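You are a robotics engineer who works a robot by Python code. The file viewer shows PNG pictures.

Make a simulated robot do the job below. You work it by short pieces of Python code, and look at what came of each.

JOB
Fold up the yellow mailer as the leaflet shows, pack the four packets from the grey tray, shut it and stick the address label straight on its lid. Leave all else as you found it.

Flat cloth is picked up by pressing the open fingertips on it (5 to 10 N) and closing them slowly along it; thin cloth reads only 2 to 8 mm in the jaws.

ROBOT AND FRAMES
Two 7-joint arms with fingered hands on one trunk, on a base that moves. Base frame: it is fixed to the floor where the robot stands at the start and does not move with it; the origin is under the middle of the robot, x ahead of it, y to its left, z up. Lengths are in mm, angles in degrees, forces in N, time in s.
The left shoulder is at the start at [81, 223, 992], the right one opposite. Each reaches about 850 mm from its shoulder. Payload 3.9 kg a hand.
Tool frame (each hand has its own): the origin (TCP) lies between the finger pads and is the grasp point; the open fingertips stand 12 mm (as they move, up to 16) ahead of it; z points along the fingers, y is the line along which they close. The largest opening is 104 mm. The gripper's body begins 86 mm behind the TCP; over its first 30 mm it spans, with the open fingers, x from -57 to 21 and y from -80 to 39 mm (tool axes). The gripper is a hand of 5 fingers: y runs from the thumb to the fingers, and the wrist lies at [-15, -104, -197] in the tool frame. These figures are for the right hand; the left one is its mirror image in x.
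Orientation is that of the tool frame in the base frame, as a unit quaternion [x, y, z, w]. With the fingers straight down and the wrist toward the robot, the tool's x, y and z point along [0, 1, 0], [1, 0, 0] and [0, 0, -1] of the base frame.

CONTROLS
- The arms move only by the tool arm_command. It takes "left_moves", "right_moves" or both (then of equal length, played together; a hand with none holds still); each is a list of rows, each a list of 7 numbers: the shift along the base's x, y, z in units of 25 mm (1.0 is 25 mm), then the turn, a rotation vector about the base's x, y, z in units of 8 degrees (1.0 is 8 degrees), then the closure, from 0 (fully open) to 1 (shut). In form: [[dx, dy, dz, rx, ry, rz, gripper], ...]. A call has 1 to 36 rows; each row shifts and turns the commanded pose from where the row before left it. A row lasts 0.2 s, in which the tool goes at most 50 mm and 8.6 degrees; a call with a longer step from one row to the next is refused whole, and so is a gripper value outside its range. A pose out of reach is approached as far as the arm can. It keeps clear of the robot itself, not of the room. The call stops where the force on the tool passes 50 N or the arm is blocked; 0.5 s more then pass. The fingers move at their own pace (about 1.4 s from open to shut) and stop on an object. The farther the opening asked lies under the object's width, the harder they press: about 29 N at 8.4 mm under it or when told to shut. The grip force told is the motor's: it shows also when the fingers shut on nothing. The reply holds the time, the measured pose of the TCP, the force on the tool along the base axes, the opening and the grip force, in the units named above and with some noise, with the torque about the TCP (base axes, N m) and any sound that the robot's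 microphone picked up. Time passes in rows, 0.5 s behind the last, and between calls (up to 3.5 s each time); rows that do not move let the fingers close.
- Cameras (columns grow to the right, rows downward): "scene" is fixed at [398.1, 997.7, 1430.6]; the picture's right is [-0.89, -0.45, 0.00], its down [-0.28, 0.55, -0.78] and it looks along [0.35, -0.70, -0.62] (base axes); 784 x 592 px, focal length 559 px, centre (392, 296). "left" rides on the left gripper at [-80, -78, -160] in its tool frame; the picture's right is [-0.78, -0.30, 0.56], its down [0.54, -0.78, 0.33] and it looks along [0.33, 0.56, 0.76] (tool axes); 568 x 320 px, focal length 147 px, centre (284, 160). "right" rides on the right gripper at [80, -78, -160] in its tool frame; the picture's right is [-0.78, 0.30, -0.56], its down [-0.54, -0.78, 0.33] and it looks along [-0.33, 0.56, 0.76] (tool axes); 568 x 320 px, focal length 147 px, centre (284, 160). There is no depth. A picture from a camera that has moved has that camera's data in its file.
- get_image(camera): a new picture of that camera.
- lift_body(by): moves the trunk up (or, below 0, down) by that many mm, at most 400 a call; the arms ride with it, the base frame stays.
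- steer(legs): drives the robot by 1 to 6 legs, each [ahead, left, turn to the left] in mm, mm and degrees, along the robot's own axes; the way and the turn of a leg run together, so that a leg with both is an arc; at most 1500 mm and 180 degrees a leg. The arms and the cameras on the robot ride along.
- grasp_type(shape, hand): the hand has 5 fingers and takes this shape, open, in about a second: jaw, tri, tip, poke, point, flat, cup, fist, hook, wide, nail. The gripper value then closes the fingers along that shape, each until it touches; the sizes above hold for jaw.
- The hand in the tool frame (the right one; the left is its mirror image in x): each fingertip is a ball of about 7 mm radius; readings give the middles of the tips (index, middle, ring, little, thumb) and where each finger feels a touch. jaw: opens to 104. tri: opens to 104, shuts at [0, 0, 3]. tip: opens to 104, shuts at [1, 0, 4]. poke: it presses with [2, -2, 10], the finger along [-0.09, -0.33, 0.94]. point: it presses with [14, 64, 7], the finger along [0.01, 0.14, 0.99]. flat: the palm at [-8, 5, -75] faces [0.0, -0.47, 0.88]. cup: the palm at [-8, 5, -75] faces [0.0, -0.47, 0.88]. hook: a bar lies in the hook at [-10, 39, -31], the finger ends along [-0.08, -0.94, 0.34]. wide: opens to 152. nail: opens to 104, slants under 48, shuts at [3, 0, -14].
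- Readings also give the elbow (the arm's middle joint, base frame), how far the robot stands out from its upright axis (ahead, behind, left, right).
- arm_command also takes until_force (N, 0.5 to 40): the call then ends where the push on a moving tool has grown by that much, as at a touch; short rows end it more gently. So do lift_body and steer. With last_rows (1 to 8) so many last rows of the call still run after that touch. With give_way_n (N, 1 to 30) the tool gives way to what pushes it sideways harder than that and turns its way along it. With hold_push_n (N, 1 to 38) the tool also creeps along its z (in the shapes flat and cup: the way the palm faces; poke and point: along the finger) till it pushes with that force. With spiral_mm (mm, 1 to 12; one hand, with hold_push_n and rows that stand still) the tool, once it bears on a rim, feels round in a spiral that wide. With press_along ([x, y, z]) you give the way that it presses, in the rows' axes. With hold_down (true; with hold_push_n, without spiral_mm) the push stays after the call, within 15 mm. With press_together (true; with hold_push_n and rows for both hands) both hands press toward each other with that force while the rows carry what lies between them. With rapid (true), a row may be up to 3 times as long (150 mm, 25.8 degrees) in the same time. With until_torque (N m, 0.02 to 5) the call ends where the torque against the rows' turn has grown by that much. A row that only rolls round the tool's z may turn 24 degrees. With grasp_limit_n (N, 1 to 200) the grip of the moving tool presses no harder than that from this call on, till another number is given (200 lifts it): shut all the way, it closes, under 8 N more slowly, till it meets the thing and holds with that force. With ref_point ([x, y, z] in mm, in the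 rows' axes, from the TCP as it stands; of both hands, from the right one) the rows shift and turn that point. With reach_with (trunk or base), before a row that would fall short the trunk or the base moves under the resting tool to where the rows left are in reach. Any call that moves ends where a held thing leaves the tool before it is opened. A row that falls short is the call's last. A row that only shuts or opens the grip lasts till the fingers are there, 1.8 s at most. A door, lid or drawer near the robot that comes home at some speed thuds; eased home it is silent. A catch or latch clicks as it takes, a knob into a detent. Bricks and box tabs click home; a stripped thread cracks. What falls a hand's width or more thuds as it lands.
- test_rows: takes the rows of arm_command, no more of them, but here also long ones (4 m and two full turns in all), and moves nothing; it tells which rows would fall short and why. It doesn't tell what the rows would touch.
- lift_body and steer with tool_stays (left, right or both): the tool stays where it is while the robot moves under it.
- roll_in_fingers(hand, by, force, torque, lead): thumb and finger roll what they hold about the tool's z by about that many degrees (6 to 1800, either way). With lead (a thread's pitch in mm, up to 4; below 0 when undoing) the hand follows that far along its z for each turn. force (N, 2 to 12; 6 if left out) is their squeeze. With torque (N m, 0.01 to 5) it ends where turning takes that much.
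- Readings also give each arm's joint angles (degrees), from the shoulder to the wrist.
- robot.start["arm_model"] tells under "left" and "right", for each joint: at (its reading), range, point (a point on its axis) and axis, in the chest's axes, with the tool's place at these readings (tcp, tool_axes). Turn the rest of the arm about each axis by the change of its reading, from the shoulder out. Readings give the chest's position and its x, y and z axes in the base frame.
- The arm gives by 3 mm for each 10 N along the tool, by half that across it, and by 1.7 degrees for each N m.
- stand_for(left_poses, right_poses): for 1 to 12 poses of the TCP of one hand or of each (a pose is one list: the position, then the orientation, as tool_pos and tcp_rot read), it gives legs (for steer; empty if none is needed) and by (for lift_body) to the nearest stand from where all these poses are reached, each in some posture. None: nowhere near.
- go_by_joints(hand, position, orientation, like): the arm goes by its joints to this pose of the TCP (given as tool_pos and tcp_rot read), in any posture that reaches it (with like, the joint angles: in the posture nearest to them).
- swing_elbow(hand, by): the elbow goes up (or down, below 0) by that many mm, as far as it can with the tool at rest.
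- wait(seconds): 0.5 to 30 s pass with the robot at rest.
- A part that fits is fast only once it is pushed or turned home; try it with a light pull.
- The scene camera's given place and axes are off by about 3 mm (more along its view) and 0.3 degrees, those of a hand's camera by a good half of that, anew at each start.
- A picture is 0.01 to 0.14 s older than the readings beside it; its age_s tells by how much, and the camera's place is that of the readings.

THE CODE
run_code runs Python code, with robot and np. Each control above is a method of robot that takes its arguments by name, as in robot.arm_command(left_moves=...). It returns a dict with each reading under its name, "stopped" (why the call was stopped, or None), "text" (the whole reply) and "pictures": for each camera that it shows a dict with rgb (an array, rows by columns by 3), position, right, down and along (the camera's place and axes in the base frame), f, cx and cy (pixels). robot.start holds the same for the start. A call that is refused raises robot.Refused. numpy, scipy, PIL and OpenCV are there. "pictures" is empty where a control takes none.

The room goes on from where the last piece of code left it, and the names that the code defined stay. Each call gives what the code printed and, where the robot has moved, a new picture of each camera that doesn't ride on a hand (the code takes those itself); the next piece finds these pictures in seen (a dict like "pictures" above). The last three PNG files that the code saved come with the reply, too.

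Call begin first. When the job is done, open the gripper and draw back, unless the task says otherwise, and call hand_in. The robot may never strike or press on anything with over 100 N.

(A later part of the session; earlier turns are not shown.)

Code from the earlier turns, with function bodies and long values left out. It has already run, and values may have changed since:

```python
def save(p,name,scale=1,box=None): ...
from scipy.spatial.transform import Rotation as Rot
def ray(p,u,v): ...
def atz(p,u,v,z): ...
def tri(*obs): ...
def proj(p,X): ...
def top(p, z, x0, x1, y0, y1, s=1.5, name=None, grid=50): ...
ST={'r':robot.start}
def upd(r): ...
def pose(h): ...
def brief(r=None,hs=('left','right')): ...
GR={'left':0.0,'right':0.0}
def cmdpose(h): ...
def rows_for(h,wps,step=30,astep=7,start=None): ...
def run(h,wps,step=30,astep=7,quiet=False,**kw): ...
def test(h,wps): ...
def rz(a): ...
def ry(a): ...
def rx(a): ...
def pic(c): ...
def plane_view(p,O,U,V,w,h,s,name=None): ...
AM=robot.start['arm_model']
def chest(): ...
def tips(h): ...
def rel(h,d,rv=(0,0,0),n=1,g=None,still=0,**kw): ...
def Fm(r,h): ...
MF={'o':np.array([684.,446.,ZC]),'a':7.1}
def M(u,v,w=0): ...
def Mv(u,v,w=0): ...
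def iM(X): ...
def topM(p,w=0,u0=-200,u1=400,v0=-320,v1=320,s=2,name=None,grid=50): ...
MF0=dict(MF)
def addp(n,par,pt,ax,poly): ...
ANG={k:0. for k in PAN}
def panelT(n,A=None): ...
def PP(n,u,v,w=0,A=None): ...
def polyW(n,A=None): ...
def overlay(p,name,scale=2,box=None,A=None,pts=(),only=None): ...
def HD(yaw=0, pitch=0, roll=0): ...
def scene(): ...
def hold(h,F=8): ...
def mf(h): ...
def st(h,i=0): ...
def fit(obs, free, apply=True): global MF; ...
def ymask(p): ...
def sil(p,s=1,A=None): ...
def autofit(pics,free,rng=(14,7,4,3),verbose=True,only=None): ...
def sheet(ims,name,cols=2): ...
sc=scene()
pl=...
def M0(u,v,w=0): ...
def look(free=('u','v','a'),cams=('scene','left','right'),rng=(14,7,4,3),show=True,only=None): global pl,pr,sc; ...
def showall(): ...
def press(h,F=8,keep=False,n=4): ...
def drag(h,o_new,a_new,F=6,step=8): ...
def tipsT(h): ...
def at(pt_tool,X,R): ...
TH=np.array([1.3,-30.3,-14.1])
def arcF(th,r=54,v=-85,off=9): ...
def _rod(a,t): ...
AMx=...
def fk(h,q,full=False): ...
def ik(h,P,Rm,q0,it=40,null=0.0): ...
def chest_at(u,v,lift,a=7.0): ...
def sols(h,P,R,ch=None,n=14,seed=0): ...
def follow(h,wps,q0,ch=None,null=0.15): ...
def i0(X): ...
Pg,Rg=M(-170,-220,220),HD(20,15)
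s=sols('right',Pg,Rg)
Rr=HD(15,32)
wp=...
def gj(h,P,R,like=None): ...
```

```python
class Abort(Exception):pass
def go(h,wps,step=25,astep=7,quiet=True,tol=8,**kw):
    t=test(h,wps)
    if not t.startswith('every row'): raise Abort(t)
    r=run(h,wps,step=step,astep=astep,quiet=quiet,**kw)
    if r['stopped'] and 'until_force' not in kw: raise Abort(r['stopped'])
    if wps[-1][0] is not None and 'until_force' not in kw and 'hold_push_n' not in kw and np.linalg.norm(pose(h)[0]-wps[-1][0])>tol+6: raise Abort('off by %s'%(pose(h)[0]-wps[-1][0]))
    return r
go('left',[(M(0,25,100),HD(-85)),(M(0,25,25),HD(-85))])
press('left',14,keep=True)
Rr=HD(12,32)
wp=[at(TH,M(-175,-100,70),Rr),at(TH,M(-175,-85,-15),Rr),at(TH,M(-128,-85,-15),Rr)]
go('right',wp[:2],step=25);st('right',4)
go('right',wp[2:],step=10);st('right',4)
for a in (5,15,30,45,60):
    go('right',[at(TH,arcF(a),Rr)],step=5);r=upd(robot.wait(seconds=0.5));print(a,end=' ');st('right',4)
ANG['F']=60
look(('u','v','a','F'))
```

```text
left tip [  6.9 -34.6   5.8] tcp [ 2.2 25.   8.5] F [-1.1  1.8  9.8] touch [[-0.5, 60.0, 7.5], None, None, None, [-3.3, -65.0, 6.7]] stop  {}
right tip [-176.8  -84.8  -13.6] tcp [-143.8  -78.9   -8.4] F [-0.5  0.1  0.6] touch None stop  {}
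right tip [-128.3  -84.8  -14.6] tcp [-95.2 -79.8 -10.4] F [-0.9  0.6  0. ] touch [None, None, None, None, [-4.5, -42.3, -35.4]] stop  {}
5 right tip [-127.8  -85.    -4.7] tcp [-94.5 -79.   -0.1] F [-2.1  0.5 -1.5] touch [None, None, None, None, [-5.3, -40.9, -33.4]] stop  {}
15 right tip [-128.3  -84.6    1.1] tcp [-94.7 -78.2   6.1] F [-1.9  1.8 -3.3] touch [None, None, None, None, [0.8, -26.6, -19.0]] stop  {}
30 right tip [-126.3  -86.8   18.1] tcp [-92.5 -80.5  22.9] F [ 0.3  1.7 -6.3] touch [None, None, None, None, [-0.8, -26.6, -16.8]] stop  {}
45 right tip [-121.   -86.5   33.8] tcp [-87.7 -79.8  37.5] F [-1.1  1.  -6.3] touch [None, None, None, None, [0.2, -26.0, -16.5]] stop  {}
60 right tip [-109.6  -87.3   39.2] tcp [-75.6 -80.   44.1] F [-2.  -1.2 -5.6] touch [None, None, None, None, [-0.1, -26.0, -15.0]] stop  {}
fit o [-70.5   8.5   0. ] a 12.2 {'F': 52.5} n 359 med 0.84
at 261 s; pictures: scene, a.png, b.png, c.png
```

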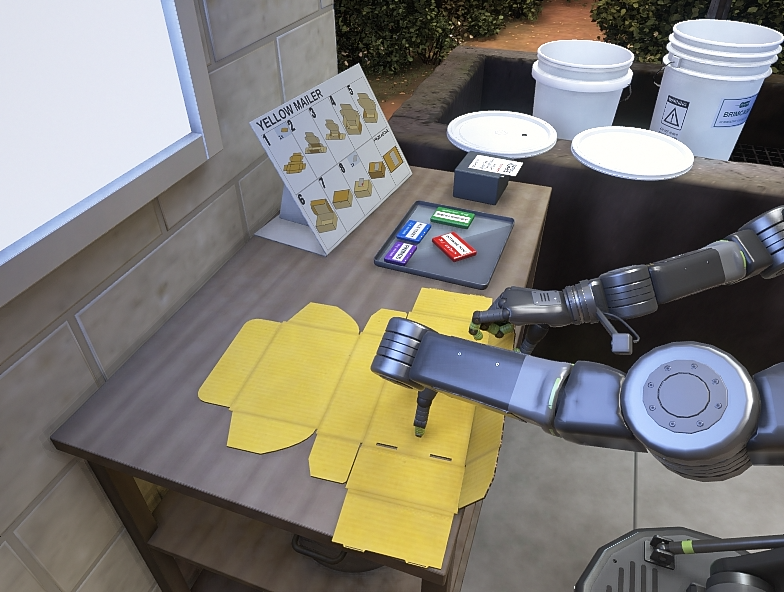

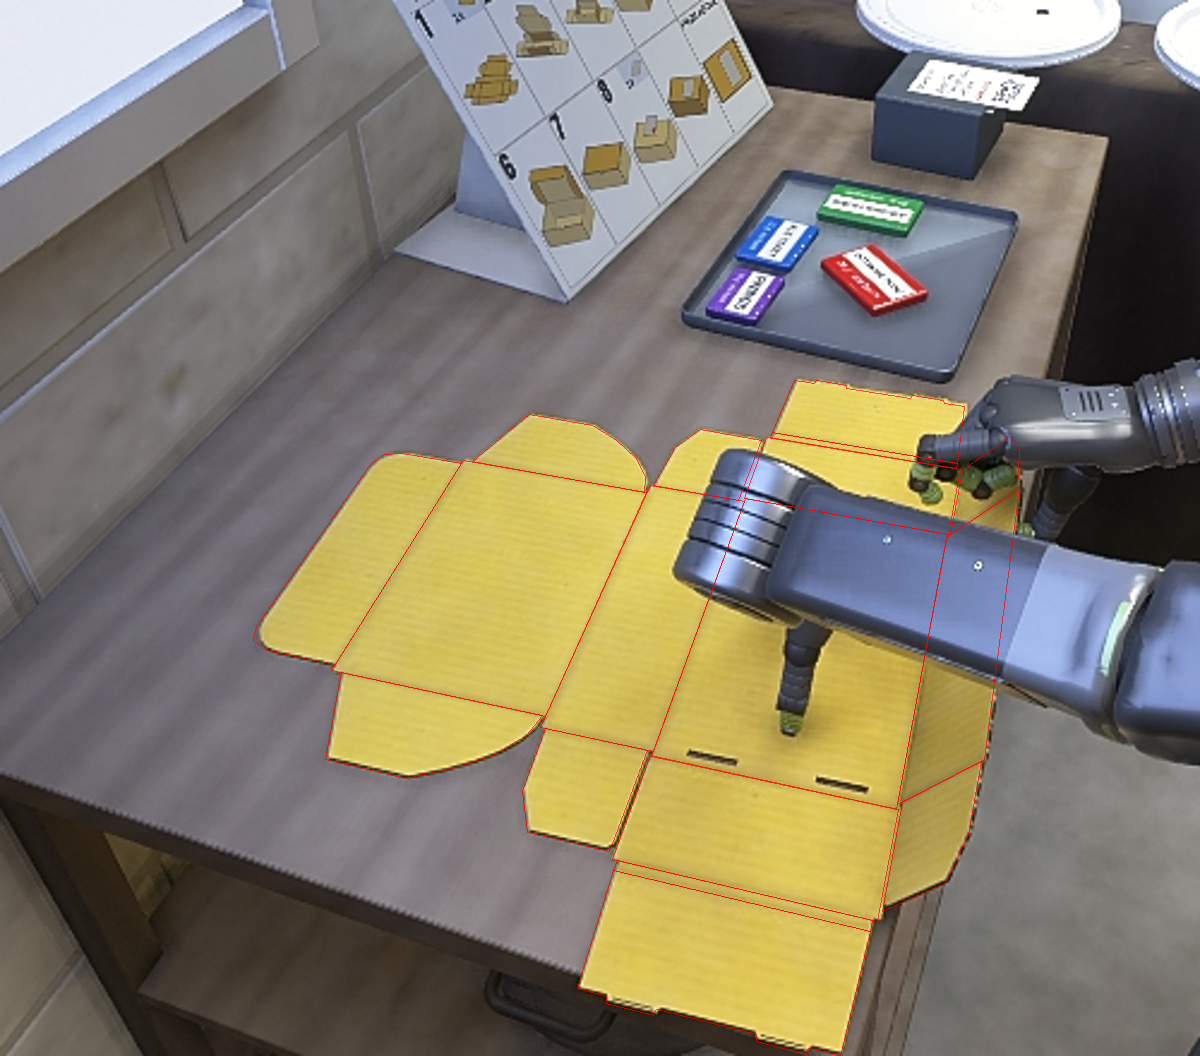

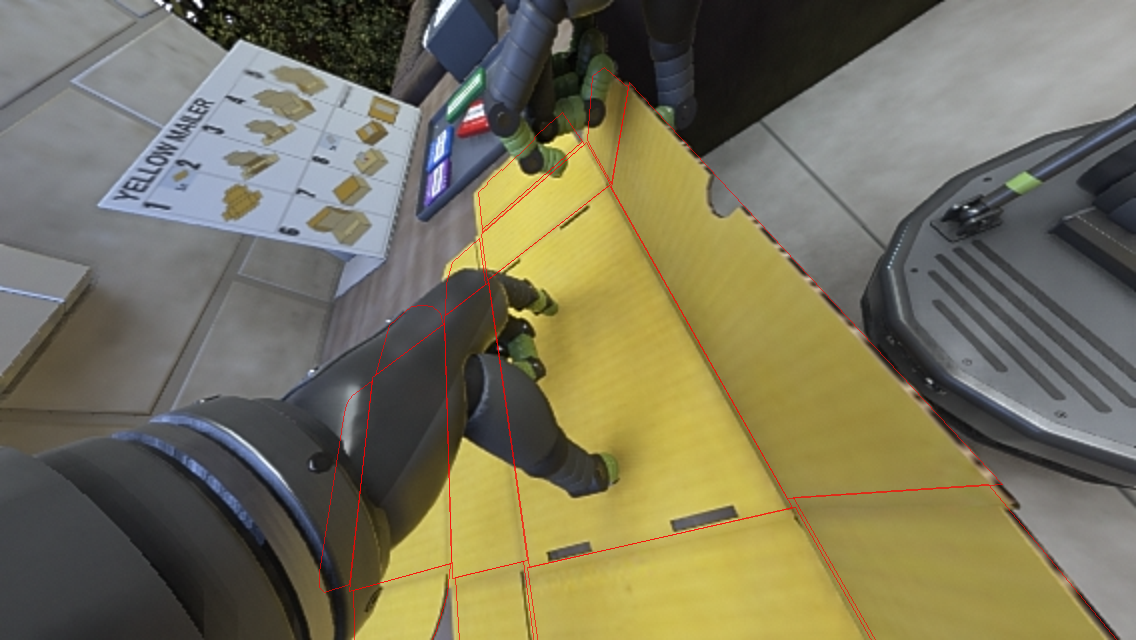

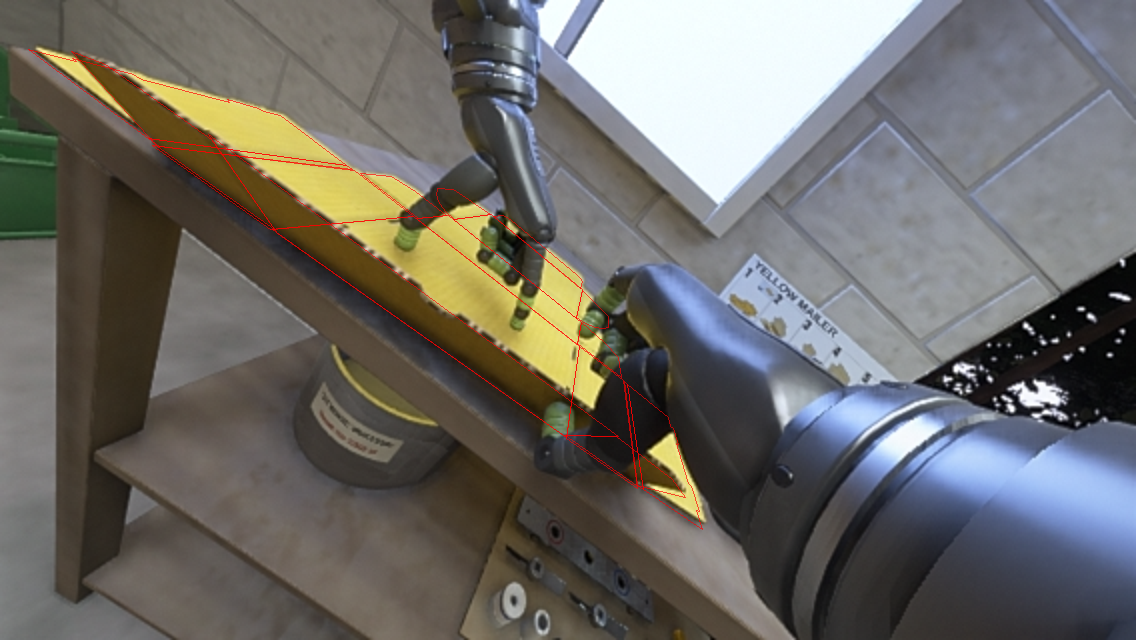

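```python
for a in (45,35,25,15):
    go('right',[at(TH,arcF(a),Rr)],step=5);r=upd(robot.wait(seconds=0.5));print(a,end=' ');st('right',4)
ANG['F']=30
look(('u','v','a','F'),show=False)
r=upd(robot.wait(seconds=10));look(('u','v','a','F'),show=False)
overlay(sc,'a.png',2.4,(90,130,590,570))
```

```text
45 right tip [-119.1  -84.5   35.6] tcp [-85.2 -79.   39.4] F [-1.1  1.1 -1.1] touch [None, None, None, None, [-0.8, -24.6, -16.4]] stop  {}
35 right tip [-124.5  -84.9   20.9] tcp [-90.6 -79.4  25. ] F [-0.  -0.3  0.1] touch None stop  {}
25 right tip [-127.9  -83.3   16.2] tcp [-94.1 -77.8  20.2] F [-0.3  0.2 -0.4] touch None stop  {}
15 right tip [-130.   -86.     5.7] tcp [-96.2 -80.3   9.4] F [-0.1  0.4 -0.7] touch None stop  {}
fit o [-69.7   8.7   0. ] a 12.4 {'F': 29.4} n 353 med 0.77
fit o [-69.3   8.    0. ] a 12.4 {'F': 29.2} n 368 med 0.85
at 286 s; pictures: scene, a.png
```

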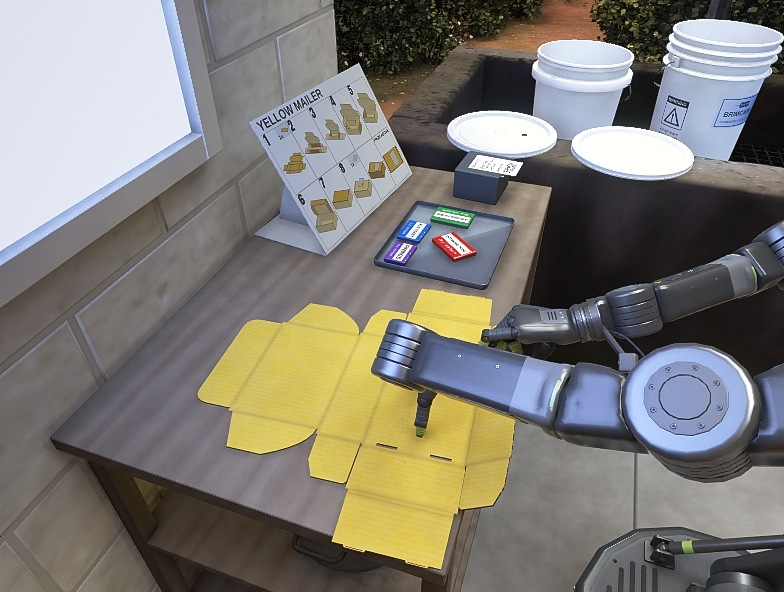

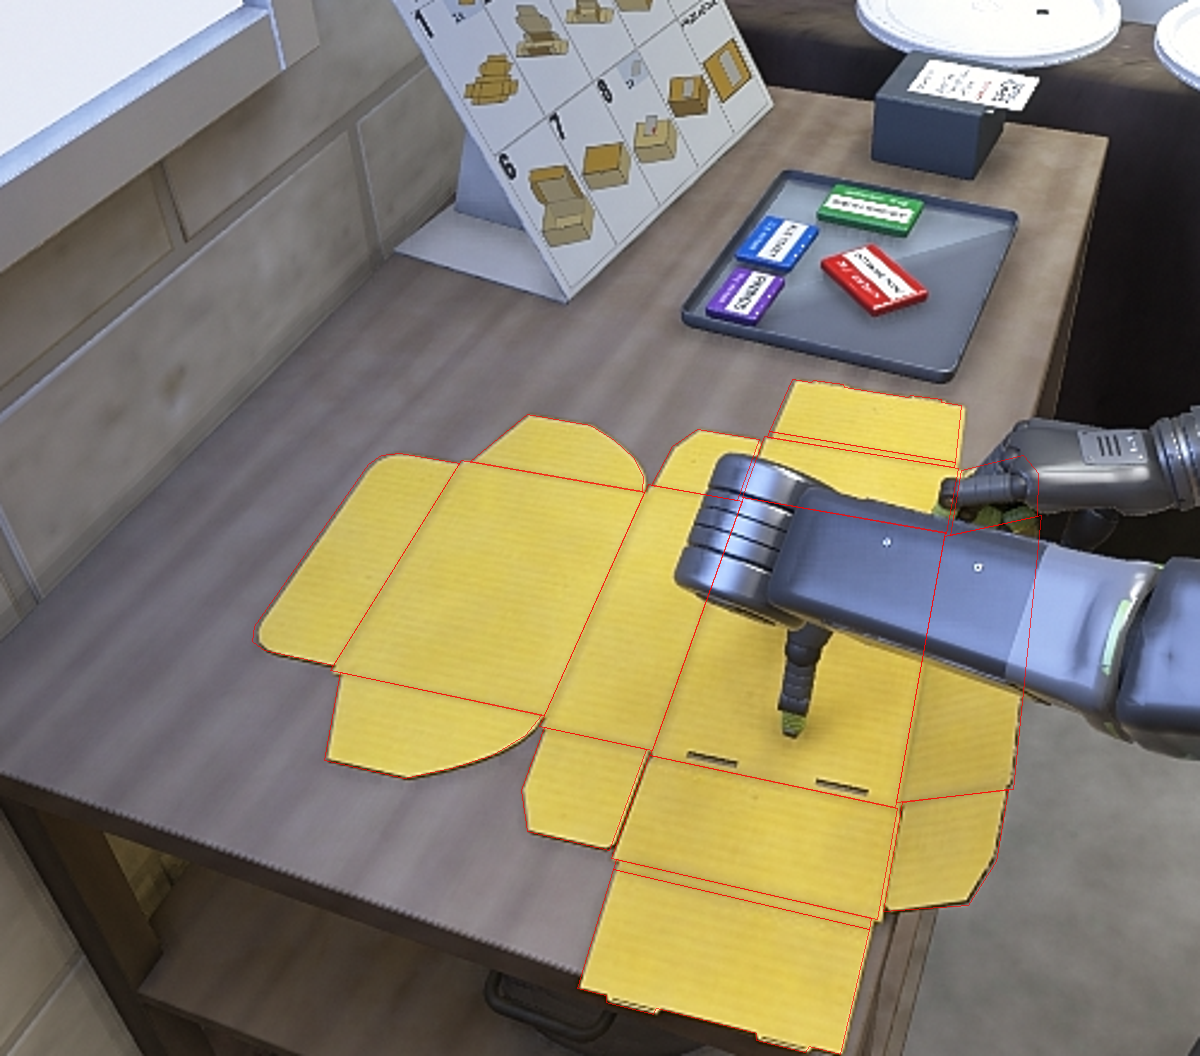

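```python
r=upd(robot.arm_command(left_moves=[[0,0,0,0,0,0,0]]*6,hold_push_n=22,press_along=[0,0,-1],hold_down=True));st('left')
Rr=HD(8,30)
go('right',[at(TH,arcF(25,60,-78),Rr)],step=5)
for a in (45,65,85,100,110):
    go('right',[at(TH,arcF(a-10,60,-78),Rr),at(TH,arcF(a,60,-78),Rr)],step=5);r=upd(robot.wait(seconds=0.5));print(a,end=' ');st('right',4)
st('left')
ANG['F']=105
look(('u','v','a','F'))
```

```text
left tip [  1.9 -32.4   5.5] tcp [ 0.2 21.2  9.1] F [ 1.2 -1.  20.7] touch [[-3.1, 57.9, 9.1], None, None, None, [-5.1, -63.4, 7.8]] stop  {}
45 right tip [-124.9  -76.9   33.1] tcp [-90.7 -73.7  37. ] F [-1.1 -0.  -1.7] touch [None, None, None, None, [0.6, -25.3, -16.2]] stop  {}
65 right tip [-106.5  -78.3   51.8] tcp [-72.8 -73.9  53.9] F [-2.8  1.1 -4. ] touch [None, None, None, None, [-1.0, -24.9, -10.9]] stop  {}
85 right tip [-89.7 -78.4  59.7] tcp [-55.5 -74.5  62.2] F [-3.5 -0.  -1.9] touch [None, None, None, None, [-1.9, -26.2, -5.9]] stop  {}
100 right tip [-74.3 -79.2  62. ] tcp [-40.  -75.4  64.6] F [-3.7 -0.5 -0.3] touch [None, None, None, None, [-2.5, -25.7, -6.6]] stop  {}
110 right tip [-63.6 -79.5  58.8] tcp [-29.6 -75.9  61. ] F [-3.2 -0.2 -0.1] touch [None, None, None, None, [-2.7, -25.9, -6.7]] stop  {}
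left tip [  2.2 -32.9   5.1] tcp [ 0.3 20.9  9.1] F [ 1.  -1.3 21.2] touch [[-3.1, 57.9, 9.0], None, None, None, [-5.0, -64.2, 7.6]] stop  {}
fit o [-72.5   9.7   0. ] a 12.1 {'F': 113.8} n 434 med 0.99
at 307 s; pictures: scene, a.png, b.png, c.png
```

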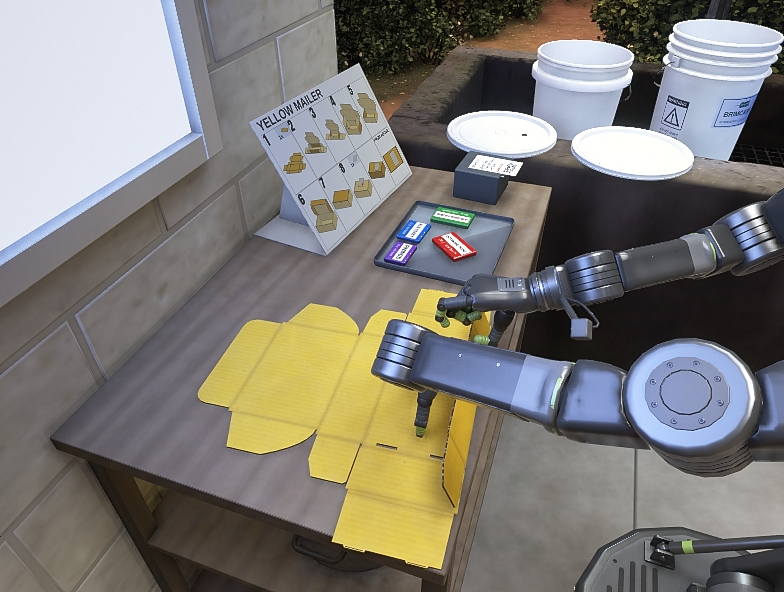

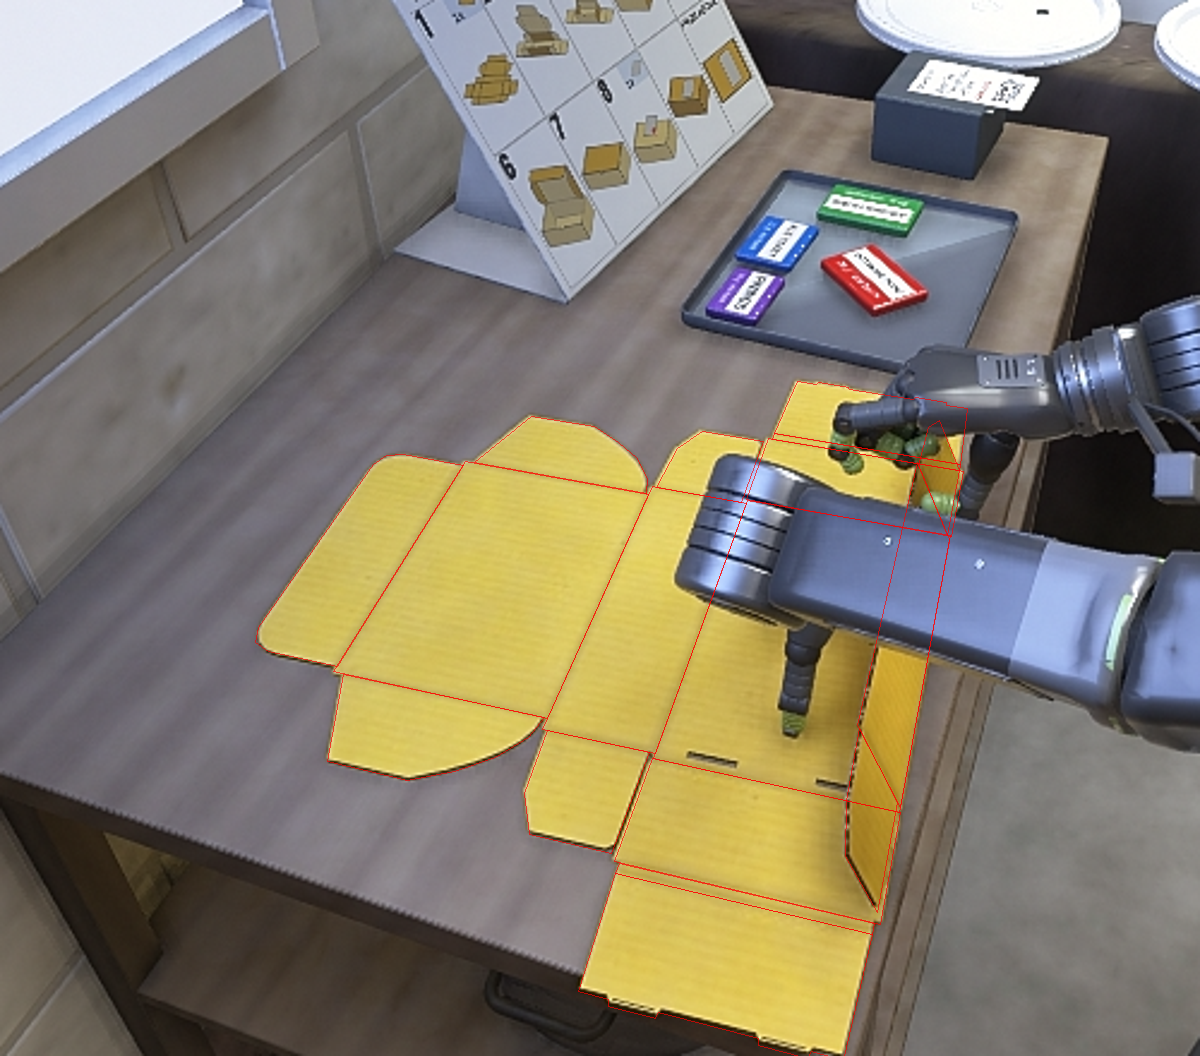

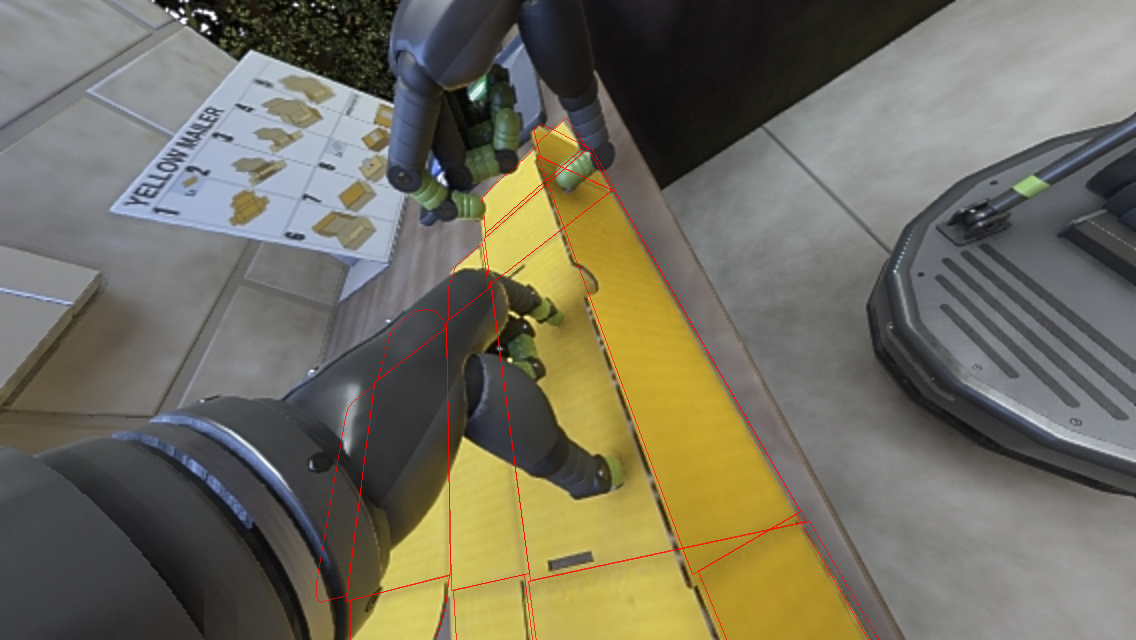

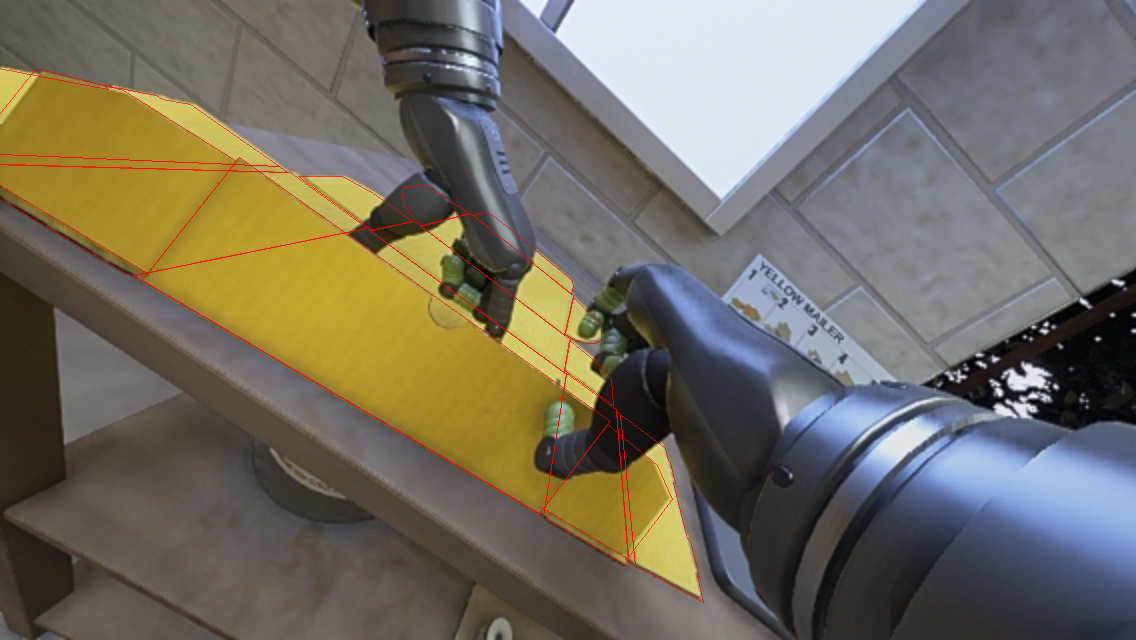

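```python
go('right',[at(TH,arcF(95,60,-78),Rr),at(TH,M(-105,-78,58),Rr)],step=6)
ANG['F']=90
look(('u','v','a','F'))
```

```text
fit o [-70.6   9.1   0. ] a 12.2 {'F': 86.1} n 451 med 0.73
at 312 s; pictures: scene, a.png, b.png, c.png
```

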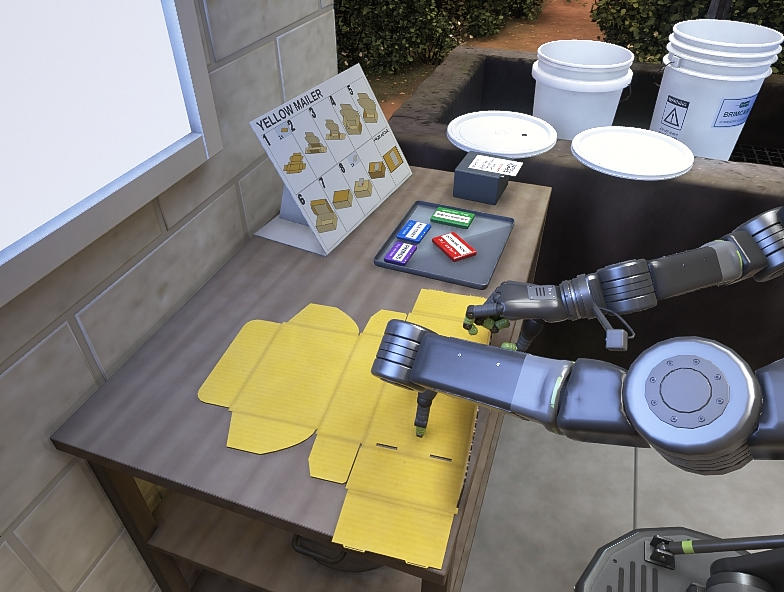

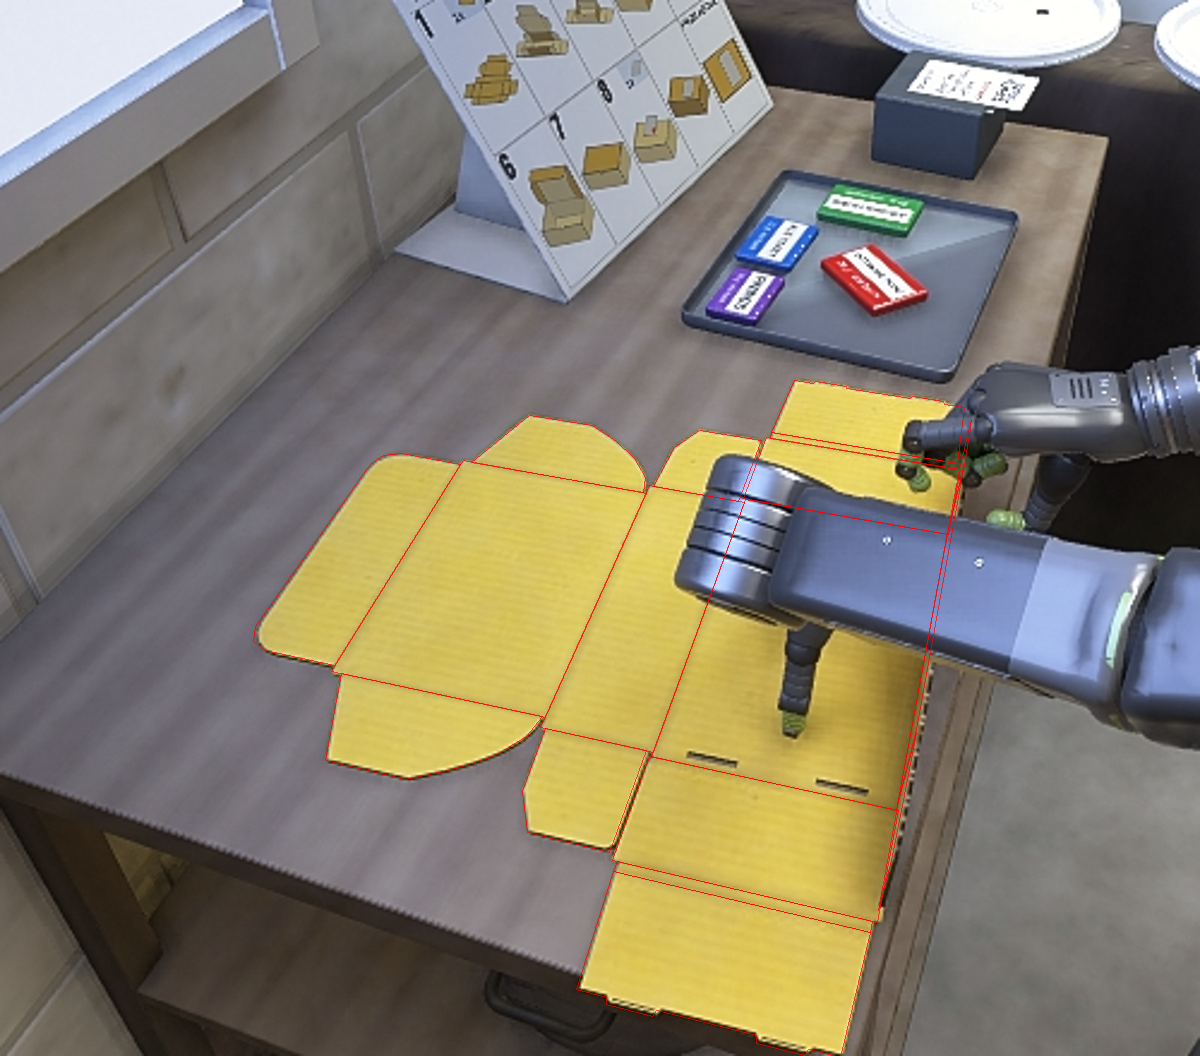

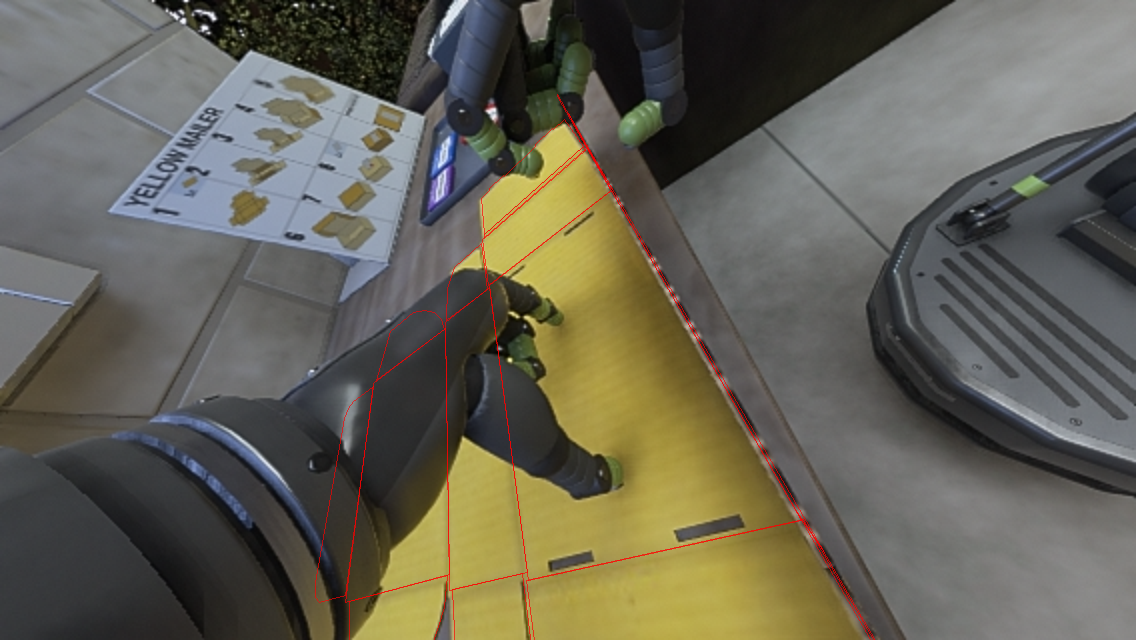

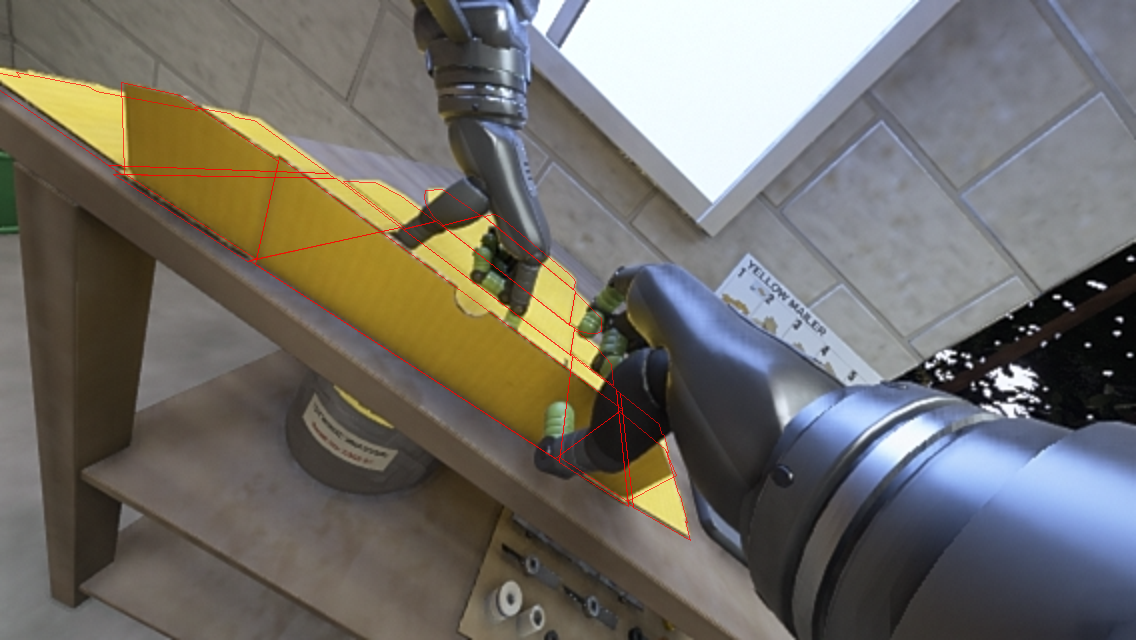

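```python
go('right',[at(TH,arcF(95,60,-78),Rr),at(TH,arcF(105,60,-78),Rr),at(TH,arcF(115,60,-78),Rr)],step=4);st('right',4)
go('right',[at(TH,arcF(95,60,-78),Rr),at(TH,M(-105,-78,58),Rr)],step=6)
look(('u','v','a','F'),show=False);overlay(pl,'b.png')
```

```text
right tip [-56.9 -77.2  59.1] tcp [-23.1 -73.   61.2] F [-3.1 -1.   0. ] touch [None, None, None, None, [-2.9, -26.0, -6.7]] stop  {}
fit o [-71.1   9.2   0. ] a 12.2 {'F': 87.4} n 520 med 0.86
at 322 s; pictures: scene, b.png
```

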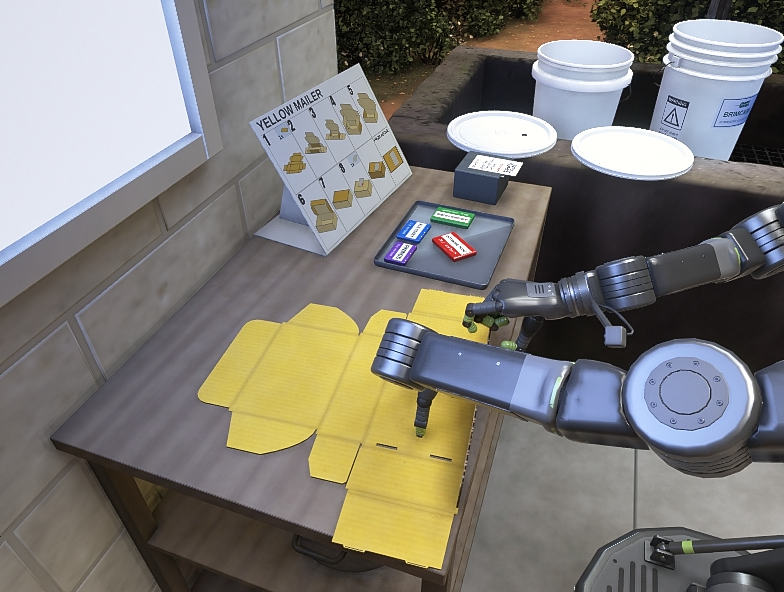

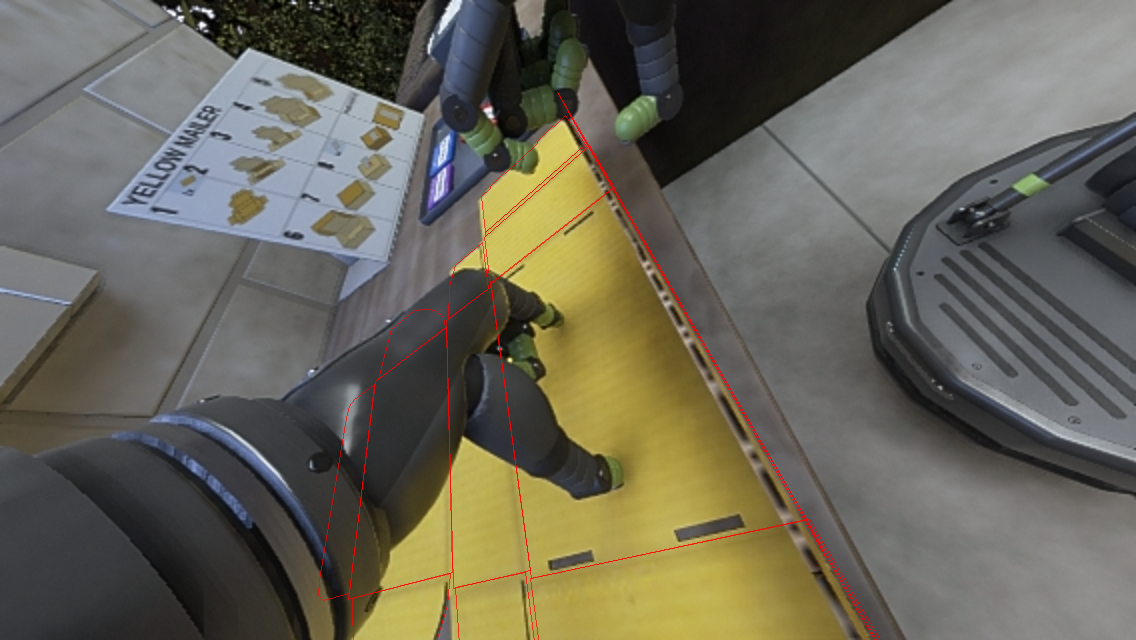

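```python
topM(pl,w=70.7,u0=-120,u1=0,v0=-200,v1=200,s=3,name='a.png',grid=10)
topM(pl,w=0,u0=-120,u1=100,v0=-200,v1=200,s=3,name='b.png',grid=10)
```

```text
at 322 s; pictures: a.png, b.png
```

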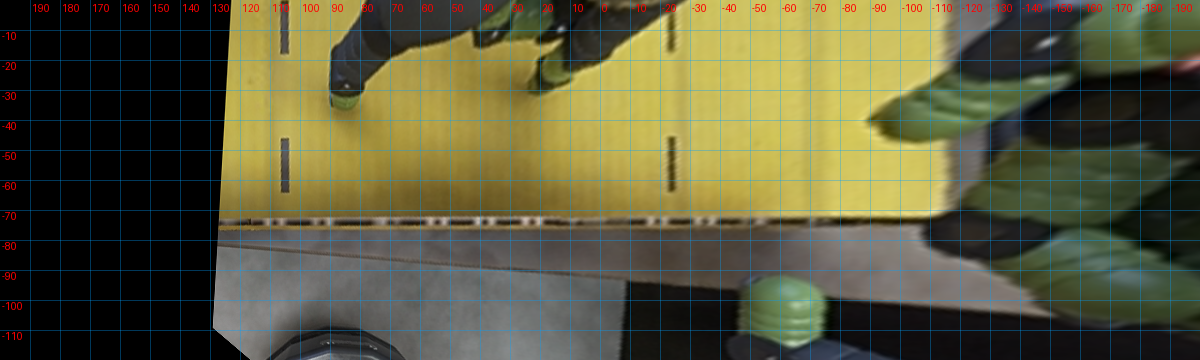

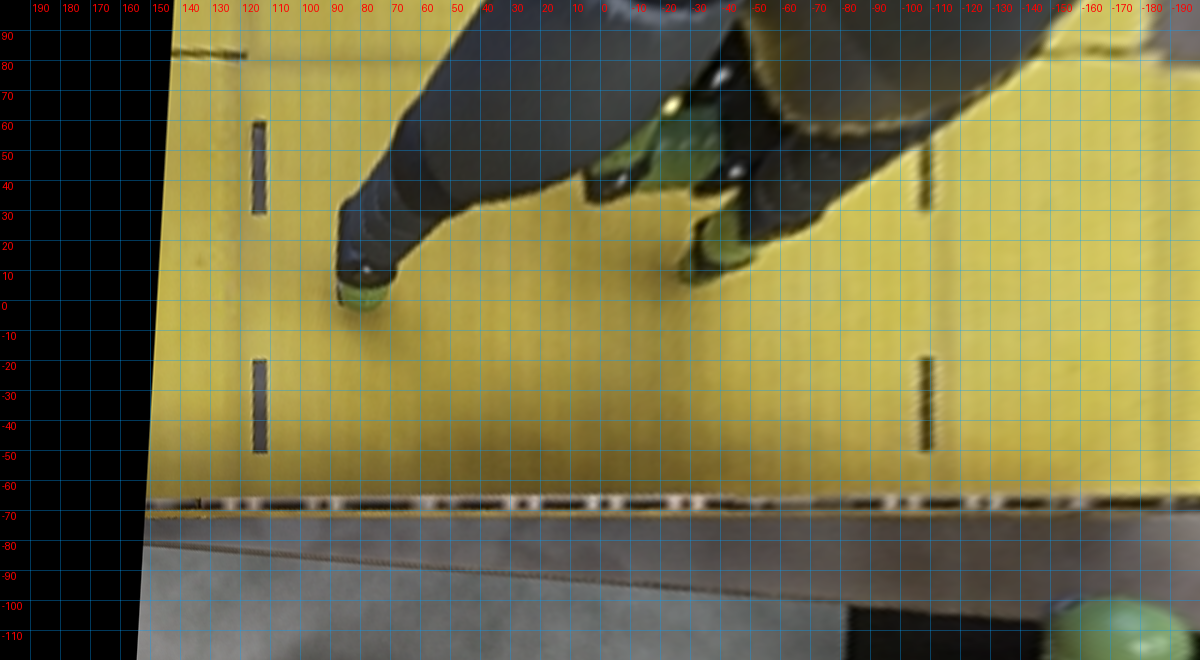

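```python
ANG['F']=89
FT=np.array([10.7,104,-17.4])
def arcB(th,r,v,off):
    t=np.radians(th);return M(74+r*np.cos(t)+off*np.sin(t),v,r*np.sin(t)-off*np.cos(t))
def best(h,wps,ch,q0s):
    out=(-1,None)
    for q0 in q0s:
        mg,er,q=follow(h,[wps[0]],q0,ch,null=0.4)
        if er>3: continue
        mg,er,q2=follow(h,wps,q,ch)
        if er<3 and mg>out[0]: out=(mg,q)
    return out
Q0=[[50,40,-60,100,60,-60,20]]
def tasksB():
    Rl=HD(-70,10)
    L=[at(FT,M(215,200,10),Rl),at(FT,M(215,120,10),Rl)]+[at(FT,arcB(a,140,100,20),Rl) for a in(30,60,90,120)]
    R1=[(M(-75,-50,50),HD(0)),(M(-62,-50,160),HD(0,-14))]
    R2=[(M(0,-10,10),HD(90,0,-28))]
    return L,R1,R2
print(HD(90,0,-28).apply([0,0,-1]),HD(90,0,28).apply([0,0,-1]))
import time;t0=time.time()
sv=dict(MF)
for (ou,ov,a) in((-71,9,12.2),(-70,20,30)):
  MF['o']=M0(ou,ov);MF['a']=a
  L,R1,R2=tasksB();R2=[(M(0,-10,10),HD(90,0,28))]
  for su,sv_,lift in((-500,60,100),(-500,60,170),(-540,60,100),(-500,160,100),(-540,160,50),(-540,0,50)):
    ch=chest_at(su,sv_,lift)
    print(a,su,sv_,lift,[round(best(h,w,ch,Q0)[0]) for h,w in(('left',L),('right',R1),('right',R2))])
MF.update(sv);print(time.time()-t0)
```

```text
[-0.5 -0.1  0.9] [0.5 0.1 0.9]
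12.2 -500 60 100 [17, 5, 30]
12.2 -500 60 170 [25, 14, 30]
12.2 -540 60 100 [26, 12, 26]
12.2 -500 160 100 [18, 1, 25]
12.2 -540 160 50 [20, 1, 22]
12.2 -540 0 50 [22, 10, 28]
30 -500 60 100 [-1, 9, 20]
30 -500 60 170 [8, 18, 20]
30 -540 60 100 [6, 16, 15]
30 -500 160 100 [2, 8, 18]
30 -540 160 50 [3, 9, 14]
30 -540 0 50 [2, 12, 17]
0.6188032627105713
at 322 s; pictures: none, as the robot has not moved
```

```python
L,R1,R2=tasksB()
for su,sv_,lift in((-540,50,150),(-570,50,150),(-600,50,100)):
    ch=chest_at(su,sv_,lift)
    print(su,sv_,lift,[(round(b[0]),b[1]) for b in [best(h,w,ch,Q0) for h,w in(('left',L),('right',R1),('right',R2))]])
go('right',[at(TH,M(-105,-78,130),Rr),(M(-20,-150,170),HD(15,0))])
go('left',[(pose('left')[0]+[0,0,100],None),(M(30,150,170),HD(-60))])
def stand(): 
    x,y,a=ST['r']['robot x, y, heading'];return i0([x,y,0])[:2],a,ST['r']['trunk travel left (down, up)']
def drive(u,v,a=7.1,**kw):
    x,y,h=ST['r']['robot x, y, heading'];T=M0(u,v);d=rz(-h).apply([T[0]-x,T[1]-y,0])
    r=upd(robot.steer(legs=[[float(d[0]),float(d[1]),float(a-h)]],**kw));print('stand',stand(),r['stopped'])
def lift_to(l,**kw):
    cur=-125-ST['r']['trunk travel left (down, up)'][0]
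    r=upd(robot.lift_body(by=float(l-cur),**kw));print('lift',r['trunk travel left (down, up)'],r['stopped'])
drive(-560,50);lift_to(150)
r=upd(robot.grasp_type(shape='jaw',hand='right'));GR['right']=0
r=upd(robot.grasp_type(shape='flat',hand='left'));GR['left']=0
brief()
```

```text
-540 50 150 [(28, array([ 57.6,  26.4, -42.6,  30.2,  98.4, -65.7, -86.3])), (18, array([ 45.3,  37.7, -69.1, 125.5,  18.5, -88.2,  69. ])), (43, array([ 51.4,  38.2, -72.8, 101.3,  61.1, -41.2, -47.7]))]
-570 50 150 [(-1, None), (20, array([ 47.7,  36.5, -68.3, 120.1,  21. , -85.2,  66.6])), (49, array([ 53.3,  35.5, -71.9,  94.6,  66.7, -41.3, -53.9]))]
-600 50 100 [(-1, None), (21, array([ 61. ,  37. , -70. , 120.2,  30.6, -87.7,  67.8])), (49, array([ 60.2,  35. , -68.5,  95.2,  70.5, -47.5, -53.8]))]
Traceback (most recent call last):
  File "code41", line 7, in <module>
    go('left',[(pose('left')[0]+[0,0,100],None),(M(30,150,170),HD(-60))])
    ~~^^^^^^^^^^^^^^^^^^^^^^^^^^^^^^^^^^^^^^^^^^^^^^^^^^^^^^^^^^^^^^^^^^^
  File "code34", line 8, in go
    if wps[-1][0] is not None and 'until_force' not in kw and 'hold_push_n' not in kw and np.linalg.norm(pose(h)[0]-wps[-1][0])>tol+6: raise Abort('off by %s'%(pose(h)[0]-wps[-1][0]))
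                                                                                                                                       ^^^^^^^^^^^^^^^^^^^^^^^^^^^^^^^^^^^^^^^^^^^^^^^^
Abort: off by [ -4.7   0.6 -13.2]
at 331 s; pictures: scene
```

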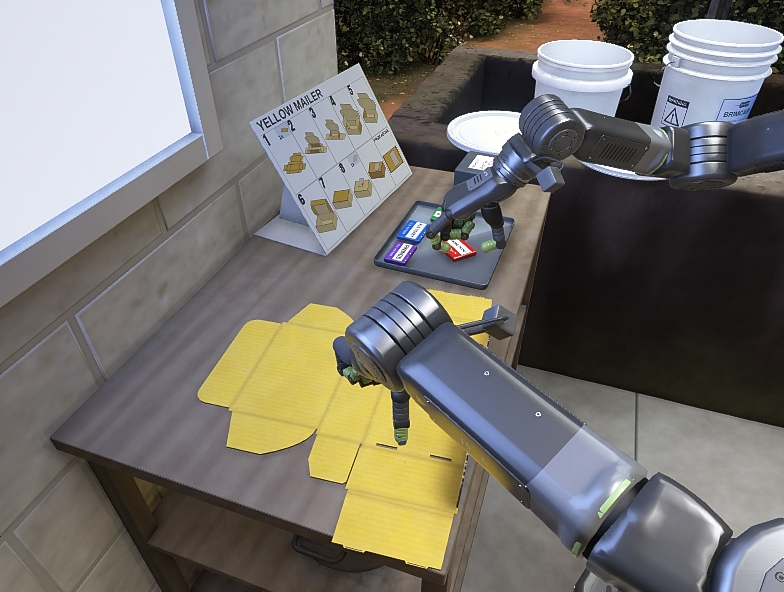

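```python
def go(h,wps,step=25,astep=7,quiet=True,tol=20,fix=False,**kw):
    t=test(h,wps)
    if not t.startswith('every row'): raise Abort(t)
    r=run(h,wps,step=step,astep=astep,quiet=quiet,**kw)
    if r['stopped'] and 'until_force' not in kw: raise Abort(r['stopped'])
    if wps[-1][0] is not None and 'until_force' not in kw and 'hold_push_n' not in kw:
        e=np.linalg.norm(pose(h)[0]-wps[-1][0])
        if e>tol: raise Abort('off by %s'%(pose(h)[0]-wps[-1][0]))
        if fix and e>2.5:
            upd(robot.wait(seconds=0.5))
            if np.linalg.norm(pose(h)[0]-wps[-1][0])>2: r=run(h,[wps[-1]],step=5,quiet=True)
    return r
def stand(): 
    x,y,a=ST['r']['robot x, y, heading'];return i0([x,y,0])[:2],a,ST['r']['trunk travel left (down, up)']
def drive(u,v,a=7.1,**kw):
    x,y,h=ST['r']['robot x, y, heading'];T=M0(u,v);d=rz(-h).apply([T[0]-x,T[1]-y,0])
    r=upd(robot.steer(legs=[[float(d[0]),float(d[1]),float(a-h)]],**kw));print('stand',stand(),r['stopped'])
def lift_to(l,**kw):
    cur=-125-ST['r']['trunk travel left (down, up)'][0]
    r=upd(robot.lift_body(by=float(l-cur),**kw));print('lift',r['trunk travel left (down, up)'],r['stopped'])
def shape(h,s):
    r=upd(robot.grasp_type(shape=s,hand=h));GR[h]=0
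drive(-530,50);lift_to(140)
shape('right','jaw');shape('left','flat')
Rl=HD(-70,10)
go('left',[at(FT,M(215,215,90),Rl),at(FT,M(215,200,16),Rl)],fix=True);print(iM(tips('left')))
go('right',[(M(-75,-50,120),HD(0),0.5)],fix=True)
look(('u','v','a'))
```

```text
stand (array([-531.4,   48.9]), 7.4, [-335.0, 56.0]) None
lift [-265.0, 126.0] None
[[188.7 205.4  19.2]
 [215.3 200.1  19.3]
 [232.2 217.8  23. ]
 [244.9 247.5  31.3]
 [149.8 232.3  39. ]]
fit o [-73.2  10.2   0. ] a 12.0 {} n 561 med 0.99
at 344 s; pictures: scene, a.png, b.png, c.png
```

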